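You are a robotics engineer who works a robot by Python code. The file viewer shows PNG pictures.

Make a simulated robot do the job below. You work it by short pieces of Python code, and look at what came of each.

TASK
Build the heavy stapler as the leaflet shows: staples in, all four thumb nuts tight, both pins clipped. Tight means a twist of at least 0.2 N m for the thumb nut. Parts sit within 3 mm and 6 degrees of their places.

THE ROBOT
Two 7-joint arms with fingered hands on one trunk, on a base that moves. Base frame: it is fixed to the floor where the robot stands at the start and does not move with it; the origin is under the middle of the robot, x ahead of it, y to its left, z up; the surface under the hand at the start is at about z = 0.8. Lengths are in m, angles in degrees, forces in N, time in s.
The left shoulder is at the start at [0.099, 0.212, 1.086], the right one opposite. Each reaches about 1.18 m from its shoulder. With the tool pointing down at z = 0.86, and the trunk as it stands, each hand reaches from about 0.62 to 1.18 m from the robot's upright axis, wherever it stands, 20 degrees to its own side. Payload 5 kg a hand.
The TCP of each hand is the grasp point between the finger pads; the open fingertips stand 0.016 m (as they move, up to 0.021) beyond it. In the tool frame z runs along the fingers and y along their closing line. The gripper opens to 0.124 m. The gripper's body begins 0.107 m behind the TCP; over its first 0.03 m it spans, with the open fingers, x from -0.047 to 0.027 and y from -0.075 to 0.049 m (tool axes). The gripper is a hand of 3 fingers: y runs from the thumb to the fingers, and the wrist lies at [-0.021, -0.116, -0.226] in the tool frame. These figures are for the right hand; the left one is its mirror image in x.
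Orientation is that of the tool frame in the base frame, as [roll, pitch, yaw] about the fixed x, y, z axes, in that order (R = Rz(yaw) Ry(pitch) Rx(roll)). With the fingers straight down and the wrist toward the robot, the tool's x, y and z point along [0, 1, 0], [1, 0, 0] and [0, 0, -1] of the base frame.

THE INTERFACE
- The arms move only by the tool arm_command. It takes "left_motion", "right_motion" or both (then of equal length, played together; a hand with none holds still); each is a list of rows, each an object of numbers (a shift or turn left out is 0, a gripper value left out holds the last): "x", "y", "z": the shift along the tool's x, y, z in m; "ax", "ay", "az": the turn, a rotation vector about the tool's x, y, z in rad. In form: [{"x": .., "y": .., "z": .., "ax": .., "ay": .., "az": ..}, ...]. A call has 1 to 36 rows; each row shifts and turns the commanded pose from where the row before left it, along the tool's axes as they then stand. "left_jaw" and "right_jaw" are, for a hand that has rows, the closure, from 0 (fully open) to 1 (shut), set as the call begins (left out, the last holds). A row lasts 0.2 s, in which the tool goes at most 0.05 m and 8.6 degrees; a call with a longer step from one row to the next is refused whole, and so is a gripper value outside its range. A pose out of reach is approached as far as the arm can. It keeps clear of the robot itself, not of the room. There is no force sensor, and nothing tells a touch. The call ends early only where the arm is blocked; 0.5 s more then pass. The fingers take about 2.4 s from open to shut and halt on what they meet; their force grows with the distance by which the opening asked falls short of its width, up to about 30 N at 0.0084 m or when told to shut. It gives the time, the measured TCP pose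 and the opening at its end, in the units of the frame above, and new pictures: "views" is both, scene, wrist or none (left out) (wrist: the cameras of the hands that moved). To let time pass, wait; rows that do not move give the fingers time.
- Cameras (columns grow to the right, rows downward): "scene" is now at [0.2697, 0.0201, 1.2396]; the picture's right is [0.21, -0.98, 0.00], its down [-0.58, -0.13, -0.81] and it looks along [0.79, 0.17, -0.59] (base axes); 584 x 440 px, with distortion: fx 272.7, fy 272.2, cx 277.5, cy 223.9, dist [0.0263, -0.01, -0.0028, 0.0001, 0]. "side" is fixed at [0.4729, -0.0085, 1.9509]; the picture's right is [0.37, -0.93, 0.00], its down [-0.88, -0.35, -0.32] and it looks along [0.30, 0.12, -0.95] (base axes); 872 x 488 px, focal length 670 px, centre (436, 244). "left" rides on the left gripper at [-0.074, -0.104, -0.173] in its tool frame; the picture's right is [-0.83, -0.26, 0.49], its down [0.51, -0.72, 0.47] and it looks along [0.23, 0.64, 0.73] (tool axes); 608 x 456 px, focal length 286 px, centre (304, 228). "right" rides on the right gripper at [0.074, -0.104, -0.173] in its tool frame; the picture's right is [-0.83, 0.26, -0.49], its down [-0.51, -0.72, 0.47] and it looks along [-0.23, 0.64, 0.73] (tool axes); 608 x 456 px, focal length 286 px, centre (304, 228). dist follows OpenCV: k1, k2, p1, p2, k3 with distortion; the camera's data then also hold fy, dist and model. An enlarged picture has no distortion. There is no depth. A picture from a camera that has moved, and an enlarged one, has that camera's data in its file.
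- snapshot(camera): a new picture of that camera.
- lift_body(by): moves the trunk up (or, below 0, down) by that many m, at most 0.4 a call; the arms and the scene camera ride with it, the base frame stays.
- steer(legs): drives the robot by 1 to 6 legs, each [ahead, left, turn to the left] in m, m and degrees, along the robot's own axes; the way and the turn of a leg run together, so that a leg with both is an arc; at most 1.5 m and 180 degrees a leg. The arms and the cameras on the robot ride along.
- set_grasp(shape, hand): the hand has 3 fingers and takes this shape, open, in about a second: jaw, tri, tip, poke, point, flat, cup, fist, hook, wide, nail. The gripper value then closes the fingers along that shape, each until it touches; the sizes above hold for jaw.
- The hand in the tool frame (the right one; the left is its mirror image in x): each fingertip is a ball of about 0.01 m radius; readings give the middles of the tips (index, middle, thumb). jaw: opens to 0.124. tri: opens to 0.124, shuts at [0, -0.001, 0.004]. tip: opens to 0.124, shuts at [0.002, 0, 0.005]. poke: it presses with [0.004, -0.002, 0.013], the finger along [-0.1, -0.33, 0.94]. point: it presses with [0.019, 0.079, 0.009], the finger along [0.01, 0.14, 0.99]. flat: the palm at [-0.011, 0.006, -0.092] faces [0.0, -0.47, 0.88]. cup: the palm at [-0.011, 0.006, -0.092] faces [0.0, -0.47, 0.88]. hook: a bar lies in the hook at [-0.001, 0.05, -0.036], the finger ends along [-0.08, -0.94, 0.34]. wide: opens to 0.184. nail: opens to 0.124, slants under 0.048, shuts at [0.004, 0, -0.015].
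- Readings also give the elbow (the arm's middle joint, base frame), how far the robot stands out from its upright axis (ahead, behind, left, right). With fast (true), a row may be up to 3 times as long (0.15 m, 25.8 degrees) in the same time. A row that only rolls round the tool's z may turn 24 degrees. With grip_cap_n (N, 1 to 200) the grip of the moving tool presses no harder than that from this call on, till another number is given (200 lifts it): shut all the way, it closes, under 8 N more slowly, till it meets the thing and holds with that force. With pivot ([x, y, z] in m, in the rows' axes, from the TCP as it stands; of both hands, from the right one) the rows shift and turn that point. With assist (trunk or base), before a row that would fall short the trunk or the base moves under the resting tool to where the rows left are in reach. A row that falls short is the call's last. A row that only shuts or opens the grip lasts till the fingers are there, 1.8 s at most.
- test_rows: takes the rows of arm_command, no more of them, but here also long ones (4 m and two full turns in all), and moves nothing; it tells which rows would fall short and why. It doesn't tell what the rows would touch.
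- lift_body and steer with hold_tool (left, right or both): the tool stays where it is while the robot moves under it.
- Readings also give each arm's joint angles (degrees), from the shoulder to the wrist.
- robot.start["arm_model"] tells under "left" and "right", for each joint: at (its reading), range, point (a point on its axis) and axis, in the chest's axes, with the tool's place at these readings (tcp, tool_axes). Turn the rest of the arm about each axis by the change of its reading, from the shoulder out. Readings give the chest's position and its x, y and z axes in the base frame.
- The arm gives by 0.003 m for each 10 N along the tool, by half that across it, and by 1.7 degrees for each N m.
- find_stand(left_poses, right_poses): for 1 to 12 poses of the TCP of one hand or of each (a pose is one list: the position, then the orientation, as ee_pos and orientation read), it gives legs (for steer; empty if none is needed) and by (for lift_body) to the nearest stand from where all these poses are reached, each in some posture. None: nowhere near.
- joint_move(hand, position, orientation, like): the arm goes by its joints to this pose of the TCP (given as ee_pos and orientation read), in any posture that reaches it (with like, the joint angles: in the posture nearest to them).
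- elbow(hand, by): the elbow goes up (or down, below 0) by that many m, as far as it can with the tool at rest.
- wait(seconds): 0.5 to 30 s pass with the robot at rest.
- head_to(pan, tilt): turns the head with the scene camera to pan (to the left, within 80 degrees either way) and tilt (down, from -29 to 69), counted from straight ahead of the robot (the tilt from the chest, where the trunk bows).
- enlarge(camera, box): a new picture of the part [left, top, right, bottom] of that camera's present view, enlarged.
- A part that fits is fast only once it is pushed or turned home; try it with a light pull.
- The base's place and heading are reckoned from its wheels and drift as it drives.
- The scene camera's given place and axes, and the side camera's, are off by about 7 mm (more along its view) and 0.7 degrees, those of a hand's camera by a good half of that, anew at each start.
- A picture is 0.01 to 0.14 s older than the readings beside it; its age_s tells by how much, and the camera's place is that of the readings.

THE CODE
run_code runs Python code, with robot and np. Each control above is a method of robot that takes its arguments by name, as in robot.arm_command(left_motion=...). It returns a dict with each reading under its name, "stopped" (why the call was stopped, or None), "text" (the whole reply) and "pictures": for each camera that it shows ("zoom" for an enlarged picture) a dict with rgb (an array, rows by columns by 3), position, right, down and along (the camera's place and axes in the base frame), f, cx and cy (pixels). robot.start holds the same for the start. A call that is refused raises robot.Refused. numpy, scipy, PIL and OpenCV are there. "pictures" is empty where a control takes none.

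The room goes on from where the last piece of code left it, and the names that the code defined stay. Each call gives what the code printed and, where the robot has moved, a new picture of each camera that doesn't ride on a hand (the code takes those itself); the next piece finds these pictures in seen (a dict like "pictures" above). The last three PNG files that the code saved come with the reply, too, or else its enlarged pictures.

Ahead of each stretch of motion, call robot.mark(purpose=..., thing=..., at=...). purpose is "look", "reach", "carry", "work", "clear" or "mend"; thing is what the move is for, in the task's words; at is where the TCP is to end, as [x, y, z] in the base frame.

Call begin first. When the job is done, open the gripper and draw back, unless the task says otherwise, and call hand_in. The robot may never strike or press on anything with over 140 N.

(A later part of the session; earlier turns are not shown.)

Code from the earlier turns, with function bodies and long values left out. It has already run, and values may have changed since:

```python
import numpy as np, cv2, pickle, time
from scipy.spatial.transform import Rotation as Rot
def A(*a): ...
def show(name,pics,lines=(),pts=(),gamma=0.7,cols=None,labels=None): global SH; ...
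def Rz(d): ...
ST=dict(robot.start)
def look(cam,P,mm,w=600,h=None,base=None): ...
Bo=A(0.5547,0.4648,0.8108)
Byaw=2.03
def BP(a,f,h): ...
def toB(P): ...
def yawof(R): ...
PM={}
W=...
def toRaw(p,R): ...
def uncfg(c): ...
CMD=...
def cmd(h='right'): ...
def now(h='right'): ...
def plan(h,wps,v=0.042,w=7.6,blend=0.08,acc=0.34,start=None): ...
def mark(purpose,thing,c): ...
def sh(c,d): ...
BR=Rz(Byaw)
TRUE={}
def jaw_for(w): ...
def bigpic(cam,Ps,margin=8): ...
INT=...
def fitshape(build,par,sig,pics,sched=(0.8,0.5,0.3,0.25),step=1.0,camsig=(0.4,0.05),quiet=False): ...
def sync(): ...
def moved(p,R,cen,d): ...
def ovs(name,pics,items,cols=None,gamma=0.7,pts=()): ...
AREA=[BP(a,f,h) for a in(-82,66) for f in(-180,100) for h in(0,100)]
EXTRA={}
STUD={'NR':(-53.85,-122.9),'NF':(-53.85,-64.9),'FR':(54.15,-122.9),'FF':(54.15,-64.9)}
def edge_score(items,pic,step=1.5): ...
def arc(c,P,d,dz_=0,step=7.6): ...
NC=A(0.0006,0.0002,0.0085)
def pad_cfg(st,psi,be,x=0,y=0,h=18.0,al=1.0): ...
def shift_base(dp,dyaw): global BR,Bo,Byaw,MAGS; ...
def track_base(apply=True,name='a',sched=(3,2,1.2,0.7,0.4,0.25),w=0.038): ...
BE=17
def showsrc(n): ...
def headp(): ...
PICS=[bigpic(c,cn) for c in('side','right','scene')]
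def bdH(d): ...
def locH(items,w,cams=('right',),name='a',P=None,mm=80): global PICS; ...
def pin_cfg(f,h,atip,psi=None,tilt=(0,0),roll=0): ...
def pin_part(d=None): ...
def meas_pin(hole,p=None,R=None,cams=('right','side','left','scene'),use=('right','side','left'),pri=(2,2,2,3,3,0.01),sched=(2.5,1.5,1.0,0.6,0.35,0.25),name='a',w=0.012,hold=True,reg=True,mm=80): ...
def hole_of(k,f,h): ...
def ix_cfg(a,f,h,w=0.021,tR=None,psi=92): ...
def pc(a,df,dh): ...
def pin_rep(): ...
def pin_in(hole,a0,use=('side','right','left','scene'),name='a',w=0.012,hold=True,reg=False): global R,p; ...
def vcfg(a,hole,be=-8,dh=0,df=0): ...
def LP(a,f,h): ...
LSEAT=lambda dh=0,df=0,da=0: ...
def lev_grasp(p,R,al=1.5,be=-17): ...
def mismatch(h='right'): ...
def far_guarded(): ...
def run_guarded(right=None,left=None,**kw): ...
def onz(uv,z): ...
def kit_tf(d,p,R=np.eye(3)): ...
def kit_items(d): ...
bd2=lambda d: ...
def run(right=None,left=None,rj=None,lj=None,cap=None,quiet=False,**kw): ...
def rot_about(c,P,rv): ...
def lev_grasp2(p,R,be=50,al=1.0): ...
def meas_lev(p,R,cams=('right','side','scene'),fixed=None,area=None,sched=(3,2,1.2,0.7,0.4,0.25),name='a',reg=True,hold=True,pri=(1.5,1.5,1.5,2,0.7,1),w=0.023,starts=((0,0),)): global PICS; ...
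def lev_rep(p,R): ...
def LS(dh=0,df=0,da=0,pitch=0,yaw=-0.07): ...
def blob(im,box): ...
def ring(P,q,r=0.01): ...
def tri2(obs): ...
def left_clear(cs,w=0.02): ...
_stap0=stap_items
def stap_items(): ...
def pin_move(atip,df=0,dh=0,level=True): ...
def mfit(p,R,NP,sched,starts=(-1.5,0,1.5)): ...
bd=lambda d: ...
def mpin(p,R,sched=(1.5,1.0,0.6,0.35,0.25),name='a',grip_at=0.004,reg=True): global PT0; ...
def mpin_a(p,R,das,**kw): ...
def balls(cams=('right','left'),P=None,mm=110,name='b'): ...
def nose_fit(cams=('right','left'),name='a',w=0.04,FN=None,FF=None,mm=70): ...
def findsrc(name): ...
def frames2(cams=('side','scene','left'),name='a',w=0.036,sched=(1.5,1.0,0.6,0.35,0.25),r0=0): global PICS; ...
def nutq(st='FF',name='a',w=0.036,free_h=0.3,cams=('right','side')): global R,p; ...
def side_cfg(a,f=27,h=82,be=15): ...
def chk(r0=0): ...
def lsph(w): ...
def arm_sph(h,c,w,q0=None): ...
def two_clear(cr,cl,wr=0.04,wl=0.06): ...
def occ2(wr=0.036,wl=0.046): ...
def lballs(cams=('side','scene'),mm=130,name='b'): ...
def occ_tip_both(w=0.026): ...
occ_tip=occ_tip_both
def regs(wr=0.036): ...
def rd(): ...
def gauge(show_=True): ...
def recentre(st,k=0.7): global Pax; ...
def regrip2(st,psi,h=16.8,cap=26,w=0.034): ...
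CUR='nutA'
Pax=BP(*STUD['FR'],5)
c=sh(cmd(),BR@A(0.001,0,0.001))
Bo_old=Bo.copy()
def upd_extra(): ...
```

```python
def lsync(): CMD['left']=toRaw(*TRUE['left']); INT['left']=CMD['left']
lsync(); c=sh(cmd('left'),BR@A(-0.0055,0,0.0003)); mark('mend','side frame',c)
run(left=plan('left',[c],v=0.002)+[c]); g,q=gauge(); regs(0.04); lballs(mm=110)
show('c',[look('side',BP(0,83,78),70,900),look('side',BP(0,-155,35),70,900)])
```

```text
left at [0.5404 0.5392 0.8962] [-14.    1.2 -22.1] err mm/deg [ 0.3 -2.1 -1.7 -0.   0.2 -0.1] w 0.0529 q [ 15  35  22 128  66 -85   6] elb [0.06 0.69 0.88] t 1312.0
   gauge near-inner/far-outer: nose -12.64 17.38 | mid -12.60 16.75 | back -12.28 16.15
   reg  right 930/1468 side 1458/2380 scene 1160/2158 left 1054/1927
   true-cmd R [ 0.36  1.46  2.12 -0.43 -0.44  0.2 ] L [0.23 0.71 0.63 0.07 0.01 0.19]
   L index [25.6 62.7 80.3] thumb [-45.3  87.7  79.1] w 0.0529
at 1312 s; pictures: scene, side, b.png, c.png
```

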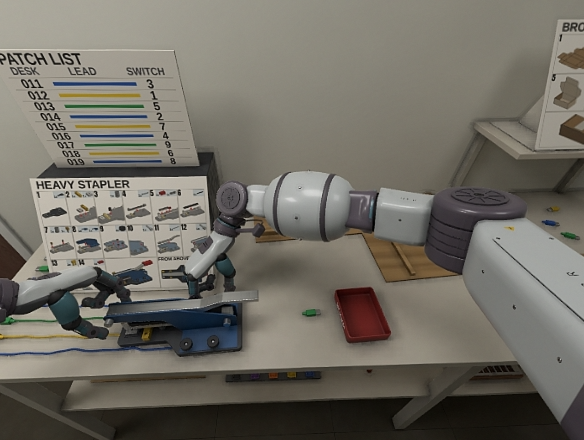

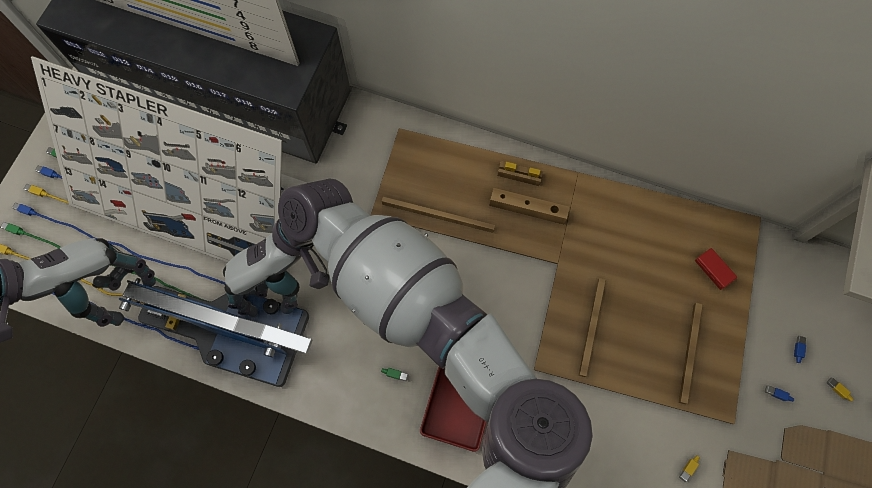

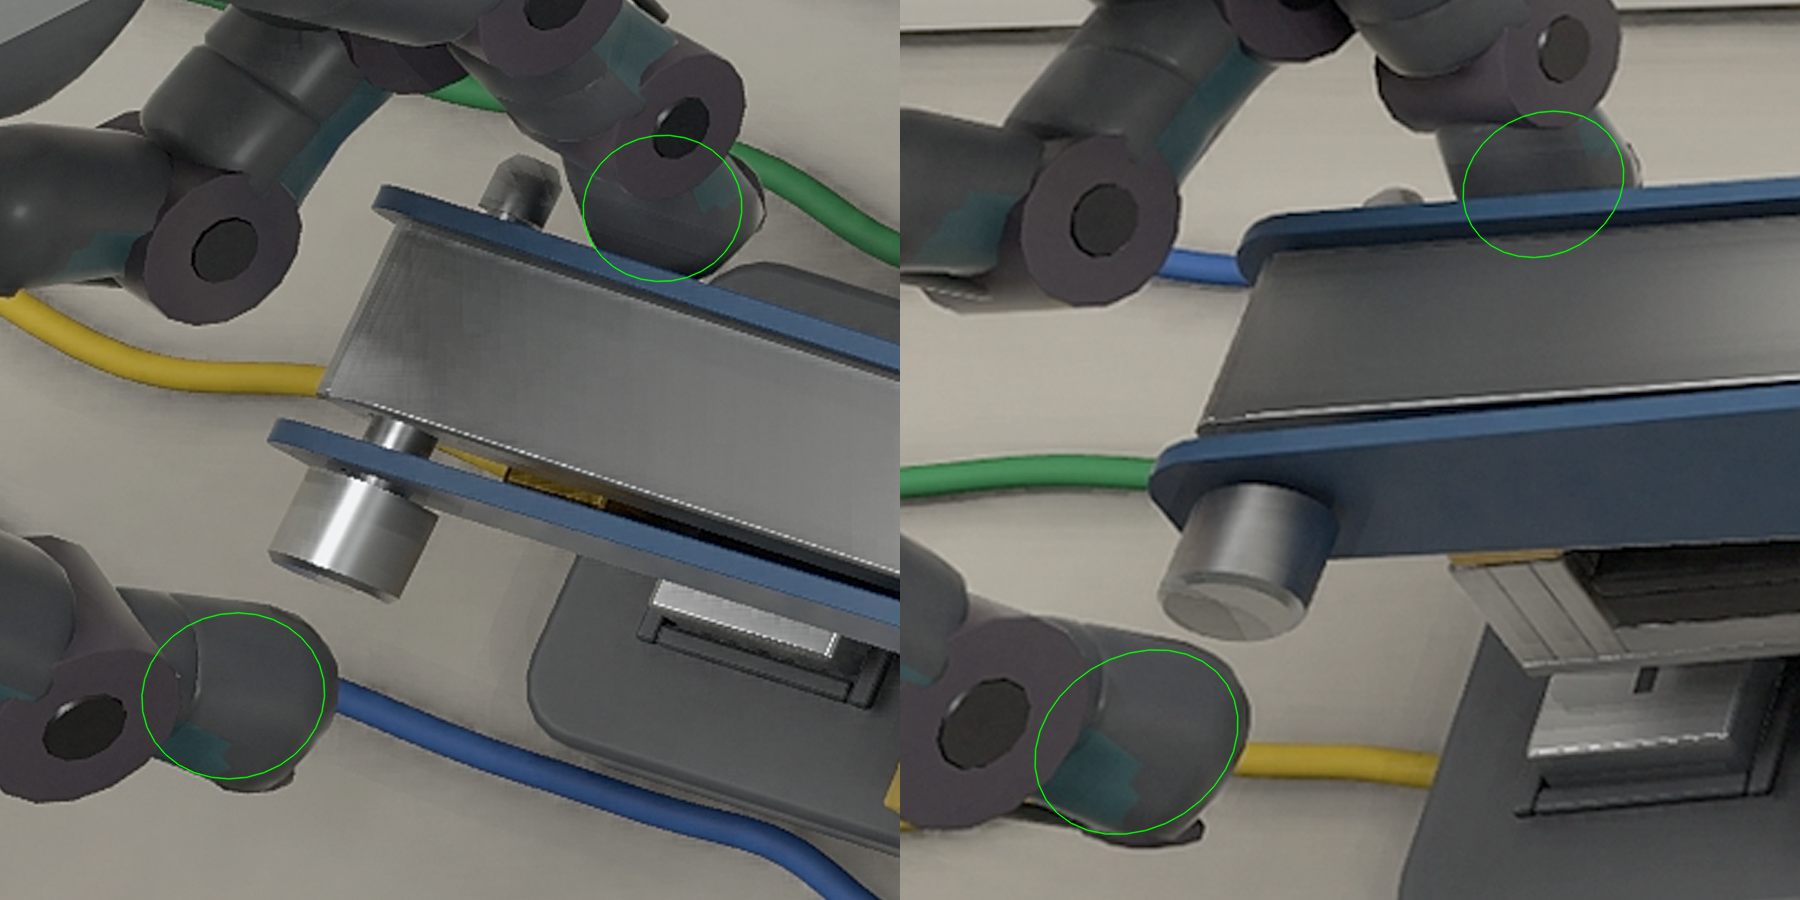

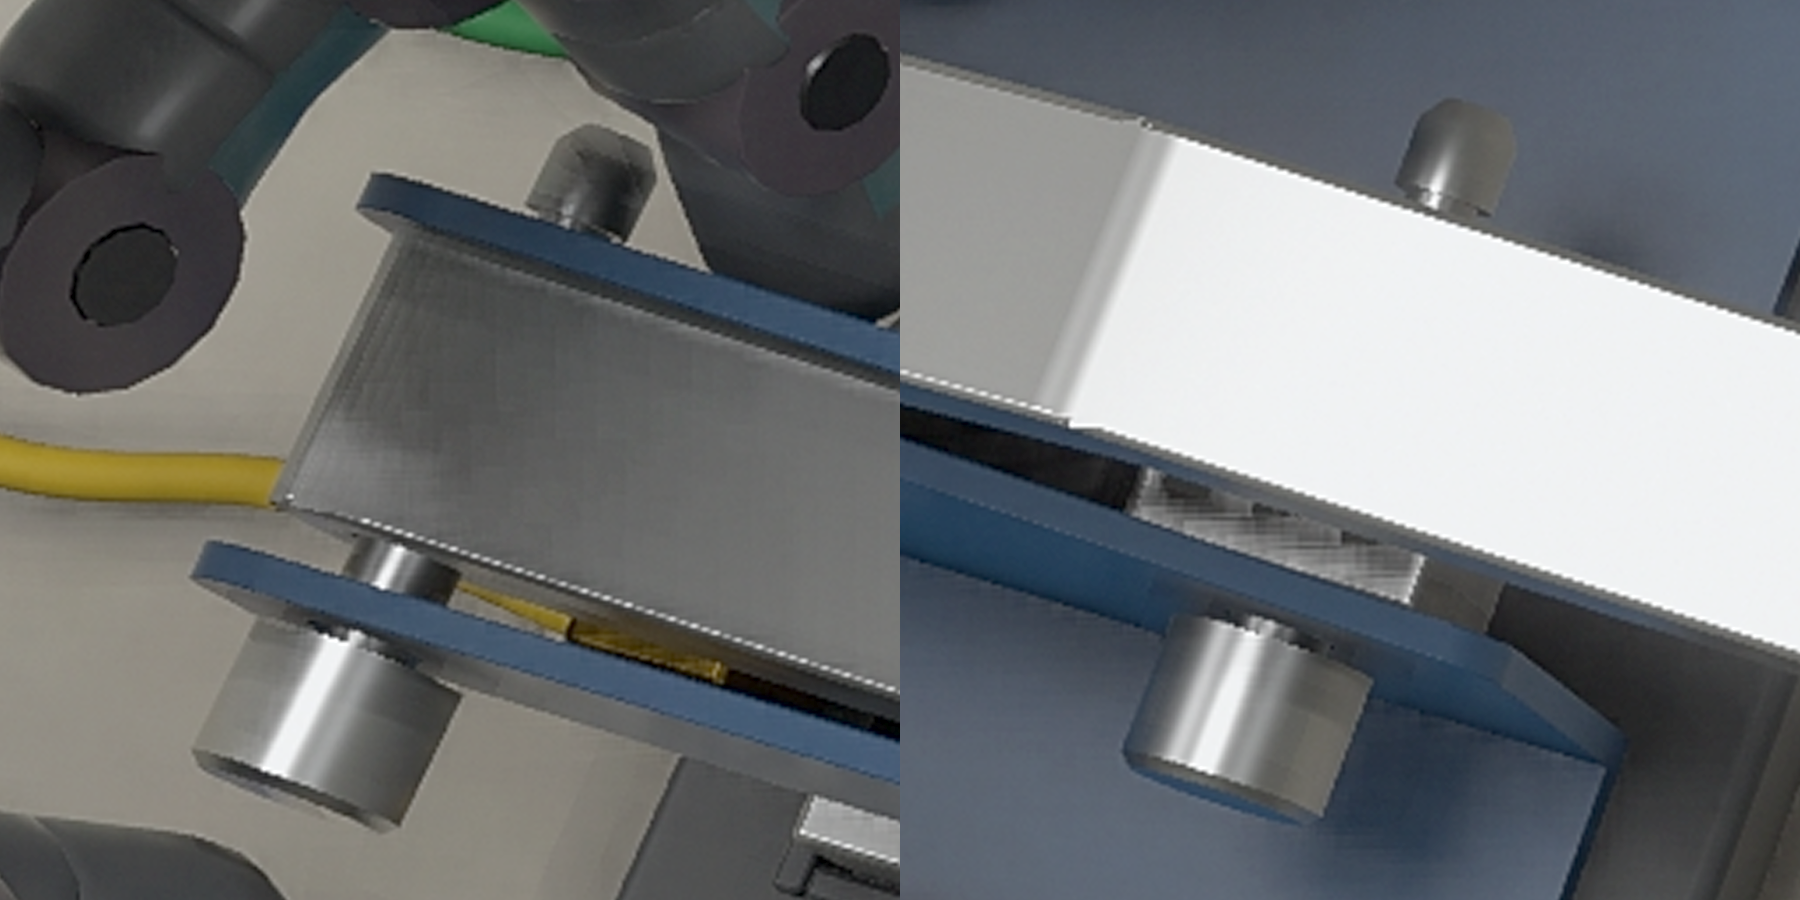

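```python
c=sh(cmd('left'),BR@A(-0.003,0,0)); mark('mend','side frame',c)
run(left=plan('left',[c],v=0.001)+[c]); g,q=gauge(); regs(0.04); lballs(mm=110)
show('c',[look('side',BP(0,83,78),70,900),look('side',BP(0,-155,35),70,900)])
```

```text
left at [0.5386 0.5386 0.8958] [-14.    1.1 -22.2] err mm/deg [ 1.4 -2.4 -2.1 -0.   0.2 -0.2] w 0.0546 q [ 14  35  23 129  66 -85   6] elb [0.06 0.69 0.88] t 1313.1
   gauge near-inner/far-outer: nose -10.11 14.06 | mid -12.52 14.42 | back -12.27 14.67
   reg  right 554/1463 side 1236/2365 scene 1104/2144 left 982/1916
   true-cmd R [ 0.69  1.36  2.45 -0.62 -0.65 -0.44] L [ 0.85 -0.27  0.62  0.01  0.02  0.14]
   L index [22.1 62.  81. ] thumb [-47.8  86.7  79.1] w 0.0546
at 1313 s; pictures: scene, side, b.png, c.png
```

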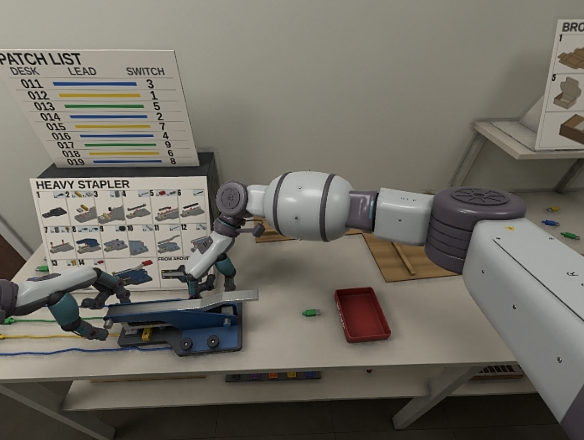

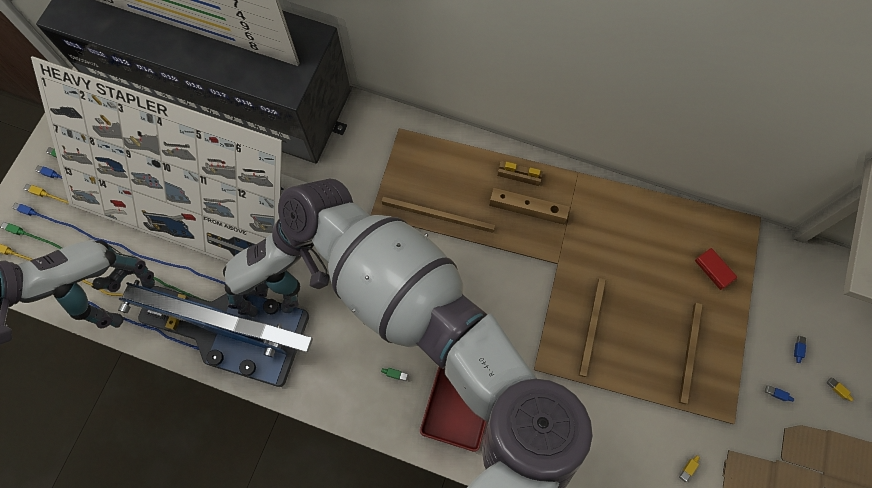

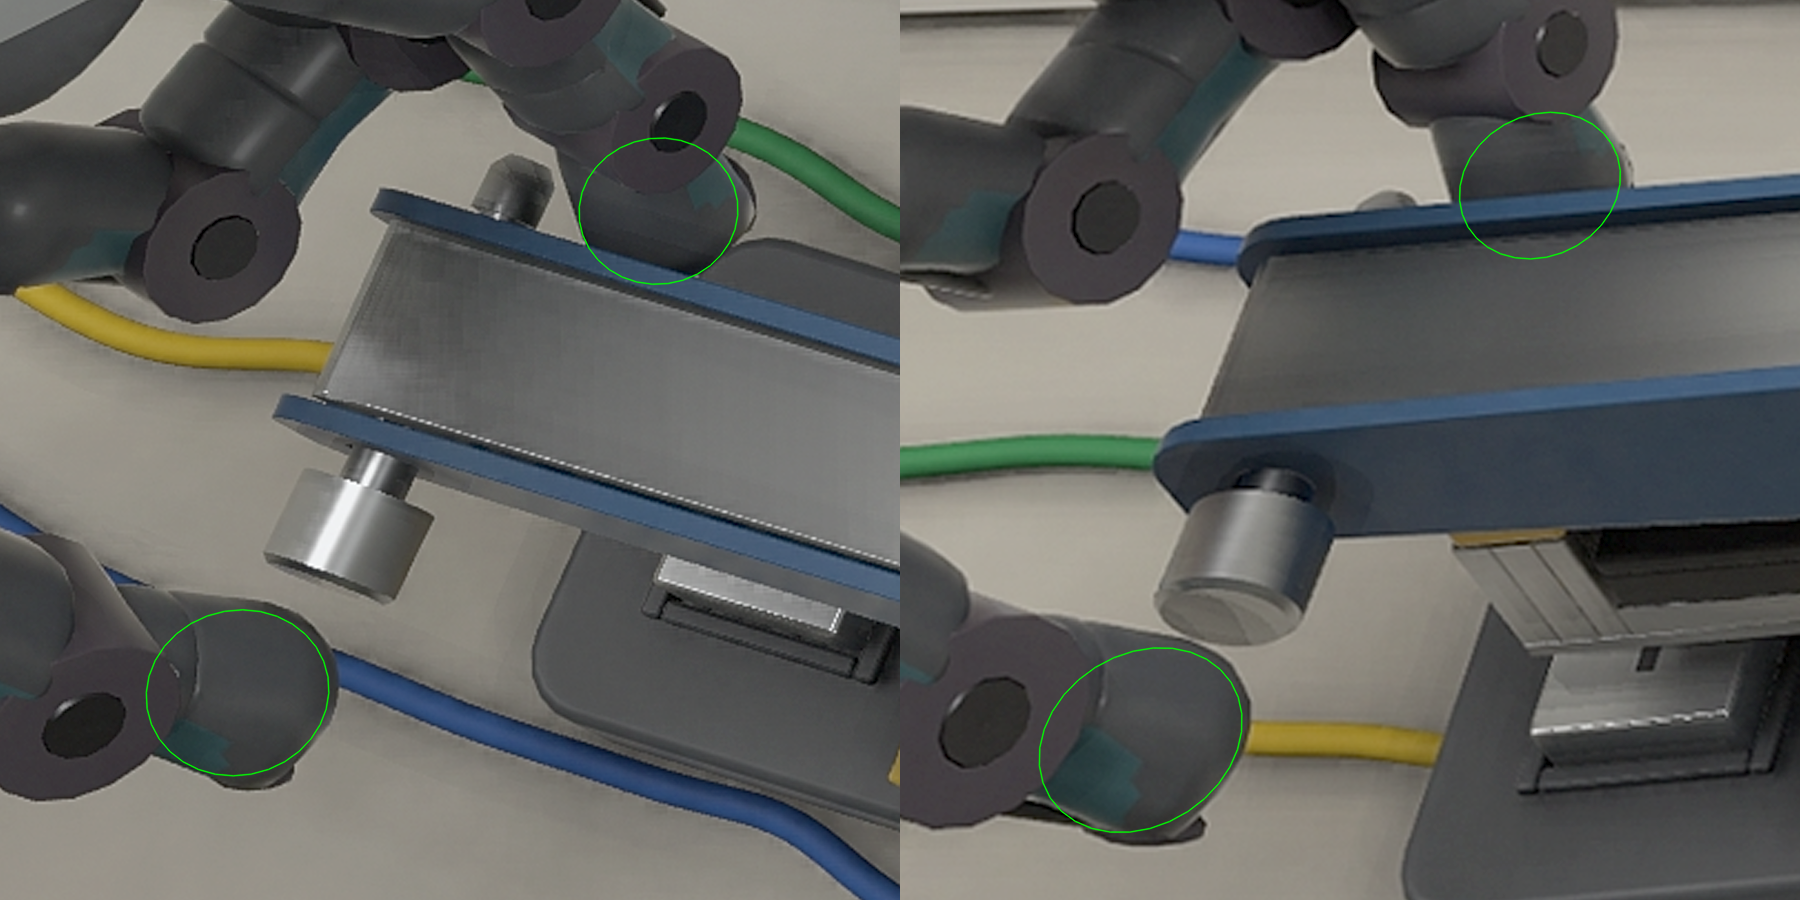

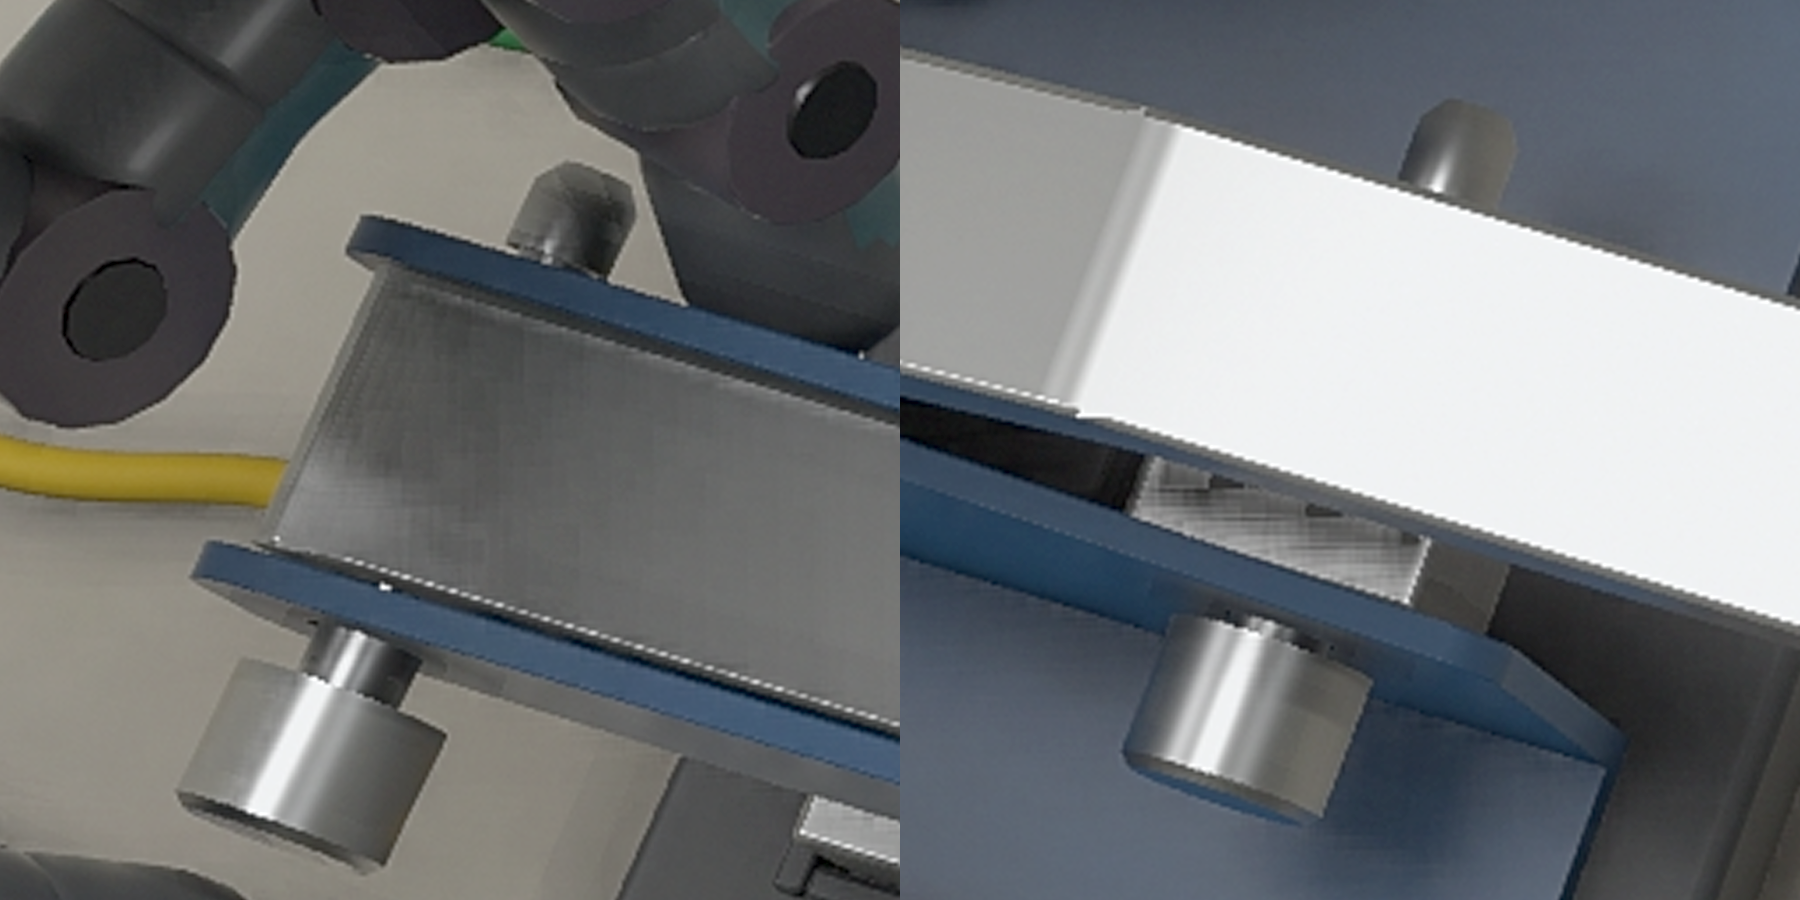

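```python
print(findsrc('mpin')); print(findsrc('hole_of')); print(findsrc('moved'))
def frames3(cams=('side','scene','left'),name='a',w=0.036,sched=(1.2,0.8,0.5,0.35,0.25),init={},pin=None):
    """far frame, lever and front pin against the near frame and the base"""
    global PICS
    occ_tip(w); area=[BP(a,f,h) for a in(-65,70) for f in(-180,100) for h in(0,95)]; PICS=[bigpic(c,area) for c in cams]; fx=_stap0(); FF0,LV=W['frameF'],W['lever']; pn=pin or W['pin1']
    I=dict(dict(xF=0,yF=0,rF=0,tF=0,rL=0,xL=0,aP=0),**init)
    def bd(d):
        return [(fx[1][0],*moved(*FF0,(13,-94,0),dict(x=d['xF']+I['xF'],y=d['yF']+I['yF'],z=0,rx=0,ry=d['tF']+I['tF'],rz=d['rF']+I['rF']))),
                (PM['lever'],*moved(*LV,(0,-93.4,0),dict(x=d['xL']+I['xL'],y=d['yL'],z=0,rx=0,ry=0,rz=d['rL']+I['rL']))),
                (PM['pin'],pn[0]+BR@A(d['aP']+I['aP'],d['fP'],d['hP'])*1e-3,BR@Rz(d['rP'])@BR.T@pn[1]),fx[0]]+fx[2:]
    cs={'right':(1.0,0.1),'side':(0.1,0.005),'scene':(0.5,0.05),'left':(0.7,0.05)}
    o,ad=fitshape(bd,dict(xF=0.,yF=0.,rF=0.,tF=0.,xL=0.,yL=0.,rL=0.,aP=0.,fP=0.,hP=0.,rP=0.),dict(xF=.5,yF=.5,rF=.4,tF=.3,xL=.4,yL=.2,rL=.4,aP=1,fP=.5,hP=.2,rP=1.5),PICS,sched=sched,step=0.8,camsig=[cs[c] for c in cams],quiet=True)
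    for q,a in zip(PICS,ad): q.adj=a
    it=bd(o); W['frameF'],W['lever'],W['pin1']=[x[1:] for x in it[:3]]
    P_=lambda k,*v:np.round(toB(W[k][0]+W[k][1]@A(*v)*1e-3),2)
    print('   holes N',P_('frameN',-12.2,82.6,78.3),'F',P_('frameF',12.2,82.6,78.3),'rear N',P_('frameN',-12.2,-155.3,35),'F',P_('frameF',12.2,-155.3,35),'F rot',np.round(np.degrees(Rot.from_matrix(BR.T@W['frameF'][1]).as_rotvec()),2))
    print('   studs in F',P_('frameF',54,-65,0),P_('frameF',54,-123.2,0),'lever hole',P_('lever',0,80.2,8.1),'pin head',P_('pin1',0,0,0),'tip',P_('pin1',0,0,56),[int(edge_score(it[:3],q)[0]) for q in PICS])
    if name: ovs(name,[PICS[0].around(BP(0,70,80),100,900,700),PICS[0].around(BP(20,-130,30),160,900,700)],it,cols=2)
frames3(w=0.04,init=dict(xF=-0.9,rF=1.0,tF=-0.4,rL=1.3,aP=-4.5))
frames3(w=0.04)
```

```text
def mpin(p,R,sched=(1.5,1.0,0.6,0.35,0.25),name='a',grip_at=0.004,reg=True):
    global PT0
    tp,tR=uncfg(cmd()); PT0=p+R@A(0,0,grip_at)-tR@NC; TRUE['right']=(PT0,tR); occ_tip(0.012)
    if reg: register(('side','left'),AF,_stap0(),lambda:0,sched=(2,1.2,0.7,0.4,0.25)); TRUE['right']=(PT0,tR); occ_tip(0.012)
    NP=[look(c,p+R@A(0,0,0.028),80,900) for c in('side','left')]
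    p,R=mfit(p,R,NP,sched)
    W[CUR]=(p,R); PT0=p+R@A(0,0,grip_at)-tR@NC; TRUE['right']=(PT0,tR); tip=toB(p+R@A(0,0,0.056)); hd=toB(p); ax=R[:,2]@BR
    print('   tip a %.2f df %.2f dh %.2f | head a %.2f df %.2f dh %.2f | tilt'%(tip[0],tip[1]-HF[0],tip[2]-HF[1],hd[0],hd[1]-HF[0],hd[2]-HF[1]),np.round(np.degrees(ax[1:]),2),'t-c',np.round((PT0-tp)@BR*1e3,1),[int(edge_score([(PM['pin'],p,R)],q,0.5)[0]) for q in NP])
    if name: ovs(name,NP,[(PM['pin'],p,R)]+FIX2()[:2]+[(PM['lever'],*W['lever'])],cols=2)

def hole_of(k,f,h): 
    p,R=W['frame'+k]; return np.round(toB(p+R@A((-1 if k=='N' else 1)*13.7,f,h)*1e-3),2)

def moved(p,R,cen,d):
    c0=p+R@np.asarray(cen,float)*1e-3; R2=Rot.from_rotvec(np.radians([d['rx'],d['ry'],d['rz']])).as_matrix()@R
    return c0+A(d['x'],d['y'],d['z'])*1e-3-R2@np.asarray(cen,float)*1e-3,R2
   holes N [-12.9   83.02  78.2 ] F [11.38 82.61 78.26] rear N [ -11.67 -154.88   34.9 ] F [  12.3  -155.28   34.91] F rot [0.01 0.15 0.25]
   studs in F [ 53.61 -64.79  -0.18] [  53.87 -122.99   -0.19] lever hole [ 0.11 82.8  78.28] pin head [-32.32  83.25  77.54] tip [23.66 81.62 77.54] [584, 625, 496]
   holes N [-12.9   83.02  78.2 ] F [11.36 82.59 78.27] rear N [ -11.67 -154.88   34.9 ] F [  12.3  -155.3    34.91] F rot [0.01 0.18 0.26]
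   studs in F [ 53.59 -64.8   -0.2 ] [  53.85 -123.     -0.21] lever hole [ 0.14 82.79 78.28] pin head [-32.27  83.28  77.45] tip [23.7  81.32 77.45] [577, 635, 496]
at 1313 s; pictures: a.png
```

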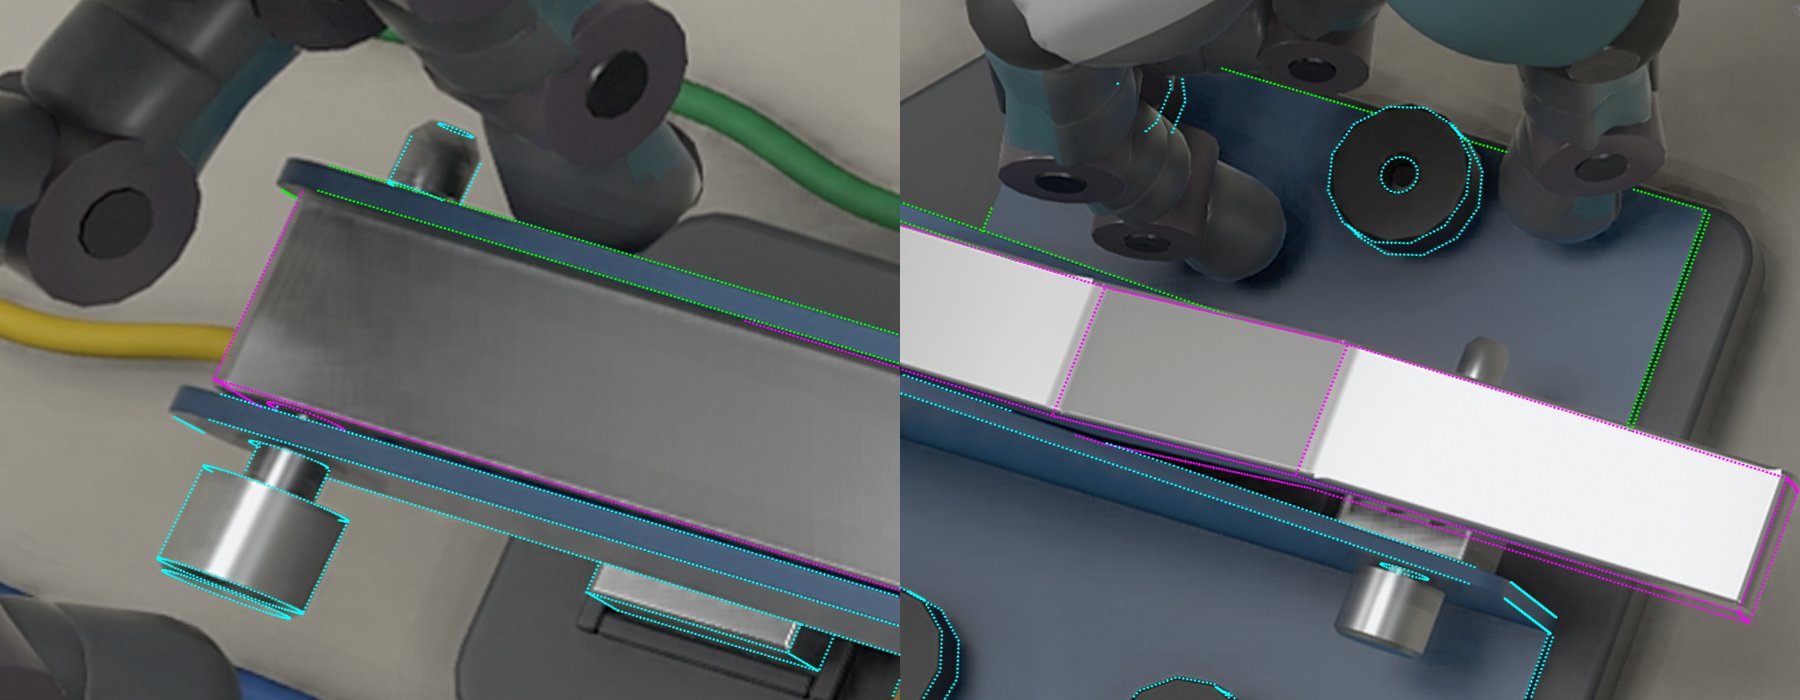

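```python
def pads_off(st):
    tp,tR=TRUE['right']; return toB(tp+tR@NC)-A(*STUD[st],0)
def centre_on(st,psi=None,h=16.5,w=0.034,tol=0.9):
    global Pax
    e=pads_off(st)-A(0,0,h); sync(); Pax=BP(*STUD[st],5); c=pad_cfg(st,cmd()[3] if psi is None else psi,BE,0,0,h=h)
    if np.abs(e).max()>2.5:
        run(right=plan('right',[c],v=0.004)+[c],quiet=True); nutq(st,name=None,w=w); sync(); c=pad_cfg(st,c[3],BE,0,0,h=h)
    return c
def close_on(st,c,cap=26,name=None):
    run(right=[c]*3,rj=1.0,cap=cap,quiet=True); nutq(st,name=name,w=0.024); e=pads_off(st)
    assert np.abs(e[:2]).max()<3.2 and ST['right_gripper_width']>0.0135,'bad grip'
def turn(st,steps,name='a',smax=11.5):
    for d in steps:
        y0=yawof(BR.T@W[CUR][1]); run(right=arc(cmd(),Pax,d),quiet=True); nutq(st,name=name,w=0.024); e=pads_off(st)
        dy=(y0-yawof(BR.T@W[CUR][1])+4)%30-4; ft=np.array(ST['right_fingertips'])*1e3; print('        hand %d nut -%.1f'%(d,dy))
        assert np.abs(e[:2]).max()<4.8,'grip drifting'
        if ft[0,0]-ft[2,0]>smax: print('        shear limit'); break
def reopen(st,psi,h=16.5,w=0.034):
    recentre(st,0.4); c=cmd(); g=pad_cfg(st,psi,BE,0,0,h=h+0.5); a=arc(c,Pax,psi-c[3]); n=len(a); e=g[:3]-a[-1][:3]
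    a=[sh(x,e*min(1,(k+1)/(n-2))+A(0,0,0.002*np.sin(np.pi*min(1,(k+1)/n))**0.5 if k<n-1 else 0)) for k,x in enumerate(a)]
    run(right=[c]*2+a,rj=jaw_for(w),quiet=True); nutq(st,name=None,w=w)
CUR='nutA'; mark('mend','thumb nut',pad_cfg('FR',118,BE,0,0,h=16.5))
nutq('FR',name=None,w=0.04); c=centre_on('FR',118); close_on('FR',c,name='b'); turn('FR',(-23,-23)); g,q=gauge()
```

```text
psi 118.0 lag cam -0.10 read -0.35 | nut h 3.44 yaw 11.5 sc 475 | pads [-5.  -2.5 19.6] w 38.7 shear 1.0
   psi 118.0 lag cam 0.02 read -0.41 | nut h 3.55 yaw 11.5 sc 488 | pads [ 1.2 -0.2 19.6] w 37.9 shear -0.2
   psi 118.0 lag cam -0.59 read -0.30 | nut h 3.55 yaw 9.9 sc 343 | pads [ 2.1 -1.1 18.9] w 23.0 shear 1.6
   psi 95.0 lag cam -0.01 read -0.36 | nut h 3.70 yaw 10.0 sc 307 | pads [ 0.7 -3.6 19.7] w 11.6 shear 15.1
        hand -23 nut --0.0
        shear limit
   gauge near-inner/far-outer: nose -10.14 14.38 | mid -12.54 14.60 | back -12.32 14.74
at 1318 s; pictures: scene, side, b.png, a.png
```

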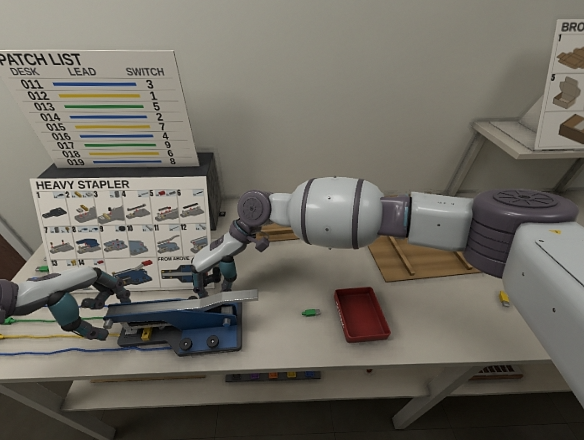

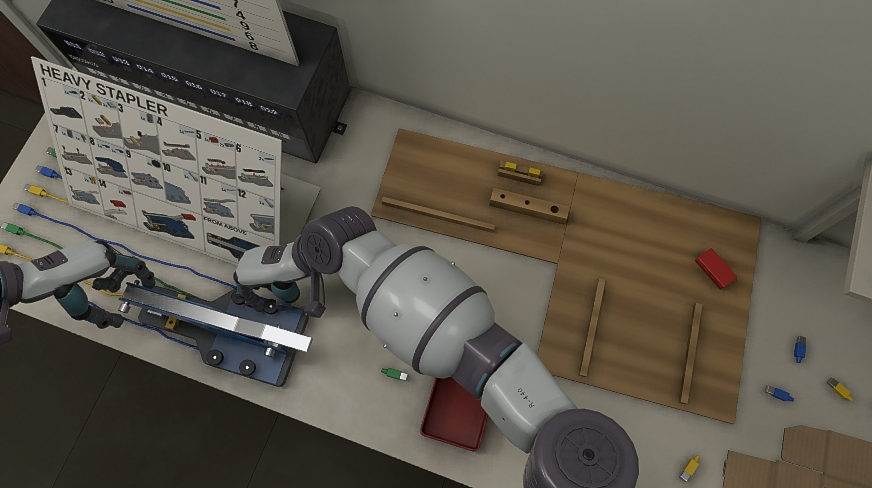

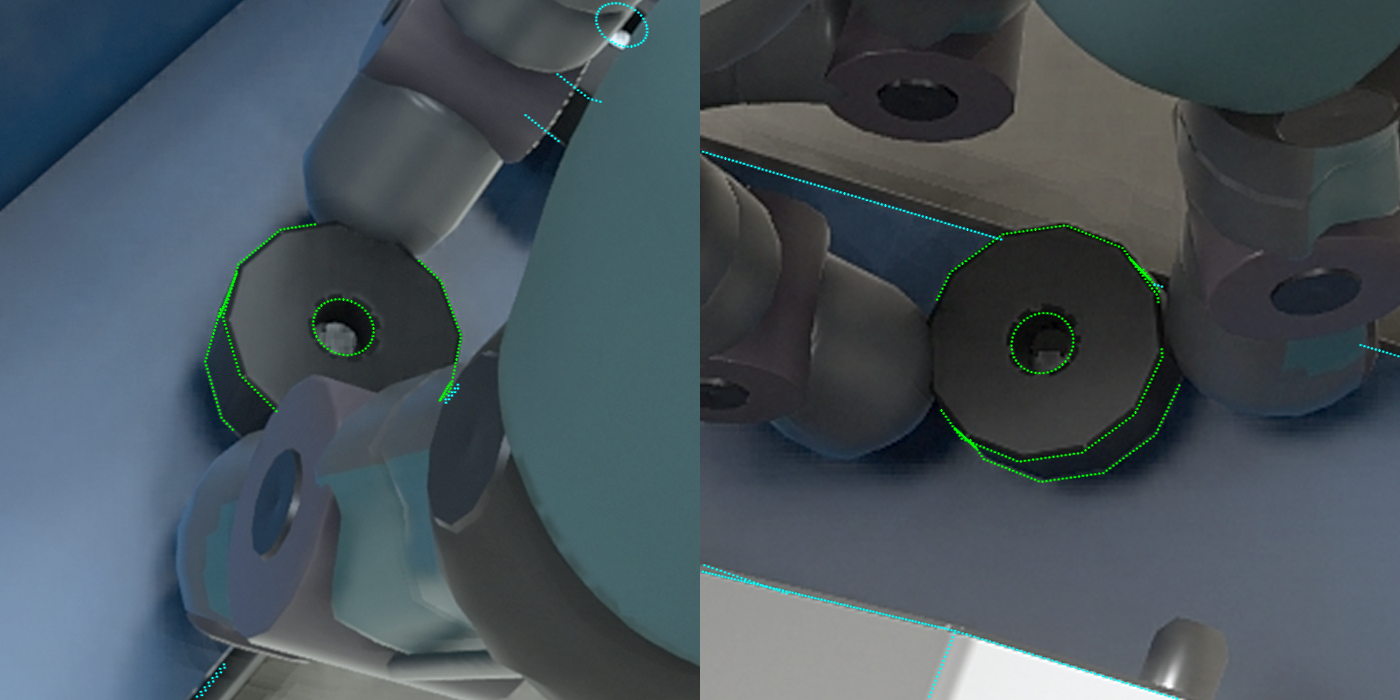

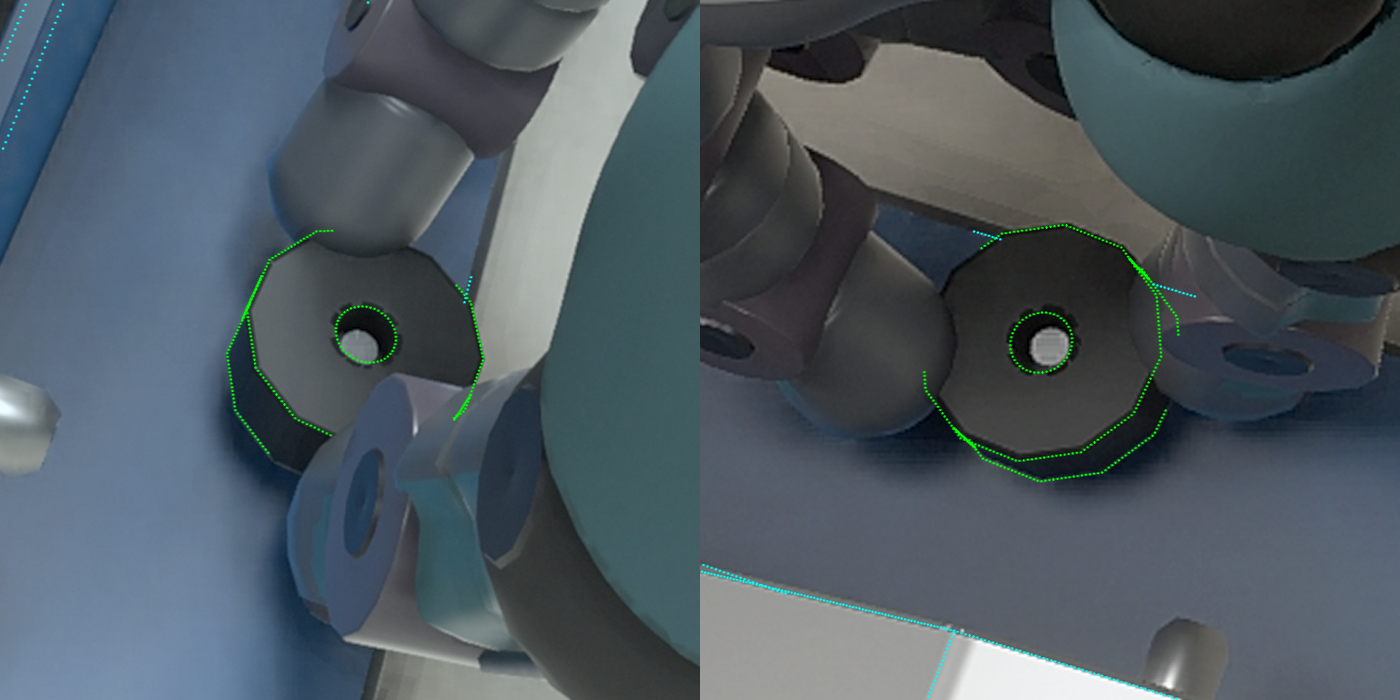

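```python
print(np.round((now()-cmd())*A(1e3,1e3,1e3,1,1,1),1))
TRUE['right']=uncfg(cmd()); reopen('FR',114,h=16.0,w=0.033); print(np.round((now()-cmd())*A(1e3,1e3,1e3,1,1,1),1))
balls(cams=('right','side'),mm=110); g,q=gauge(); show('a',[look('right',BP(50,-85,15),70,900),look('scene',BP(50,-90,25),120,900)])
```

```text
[-0.2 -2.3  0.9 -0.4  0.7 -0.6]
   psi 114.0 lag cam -0.39 read -0.52 | nut h 3.64 yaw 9.3 sc 413 | pads [-3.2 -0.7 19.6] w 34.8 shear -4.4
[-3.6 -1.8  0.2 -0.5  1.2 -0.2]
   index [ 42.4 -98.7  20.8] thumb [  56.3 -153.2   20.6] w 0.0348
   gauge near-inner/far-outer: nose -10.14 13.83 | mid -12.59 14.27 | back -12.33 14.58
at 1321 s; pictures: scene, side, b.png, a.png
```

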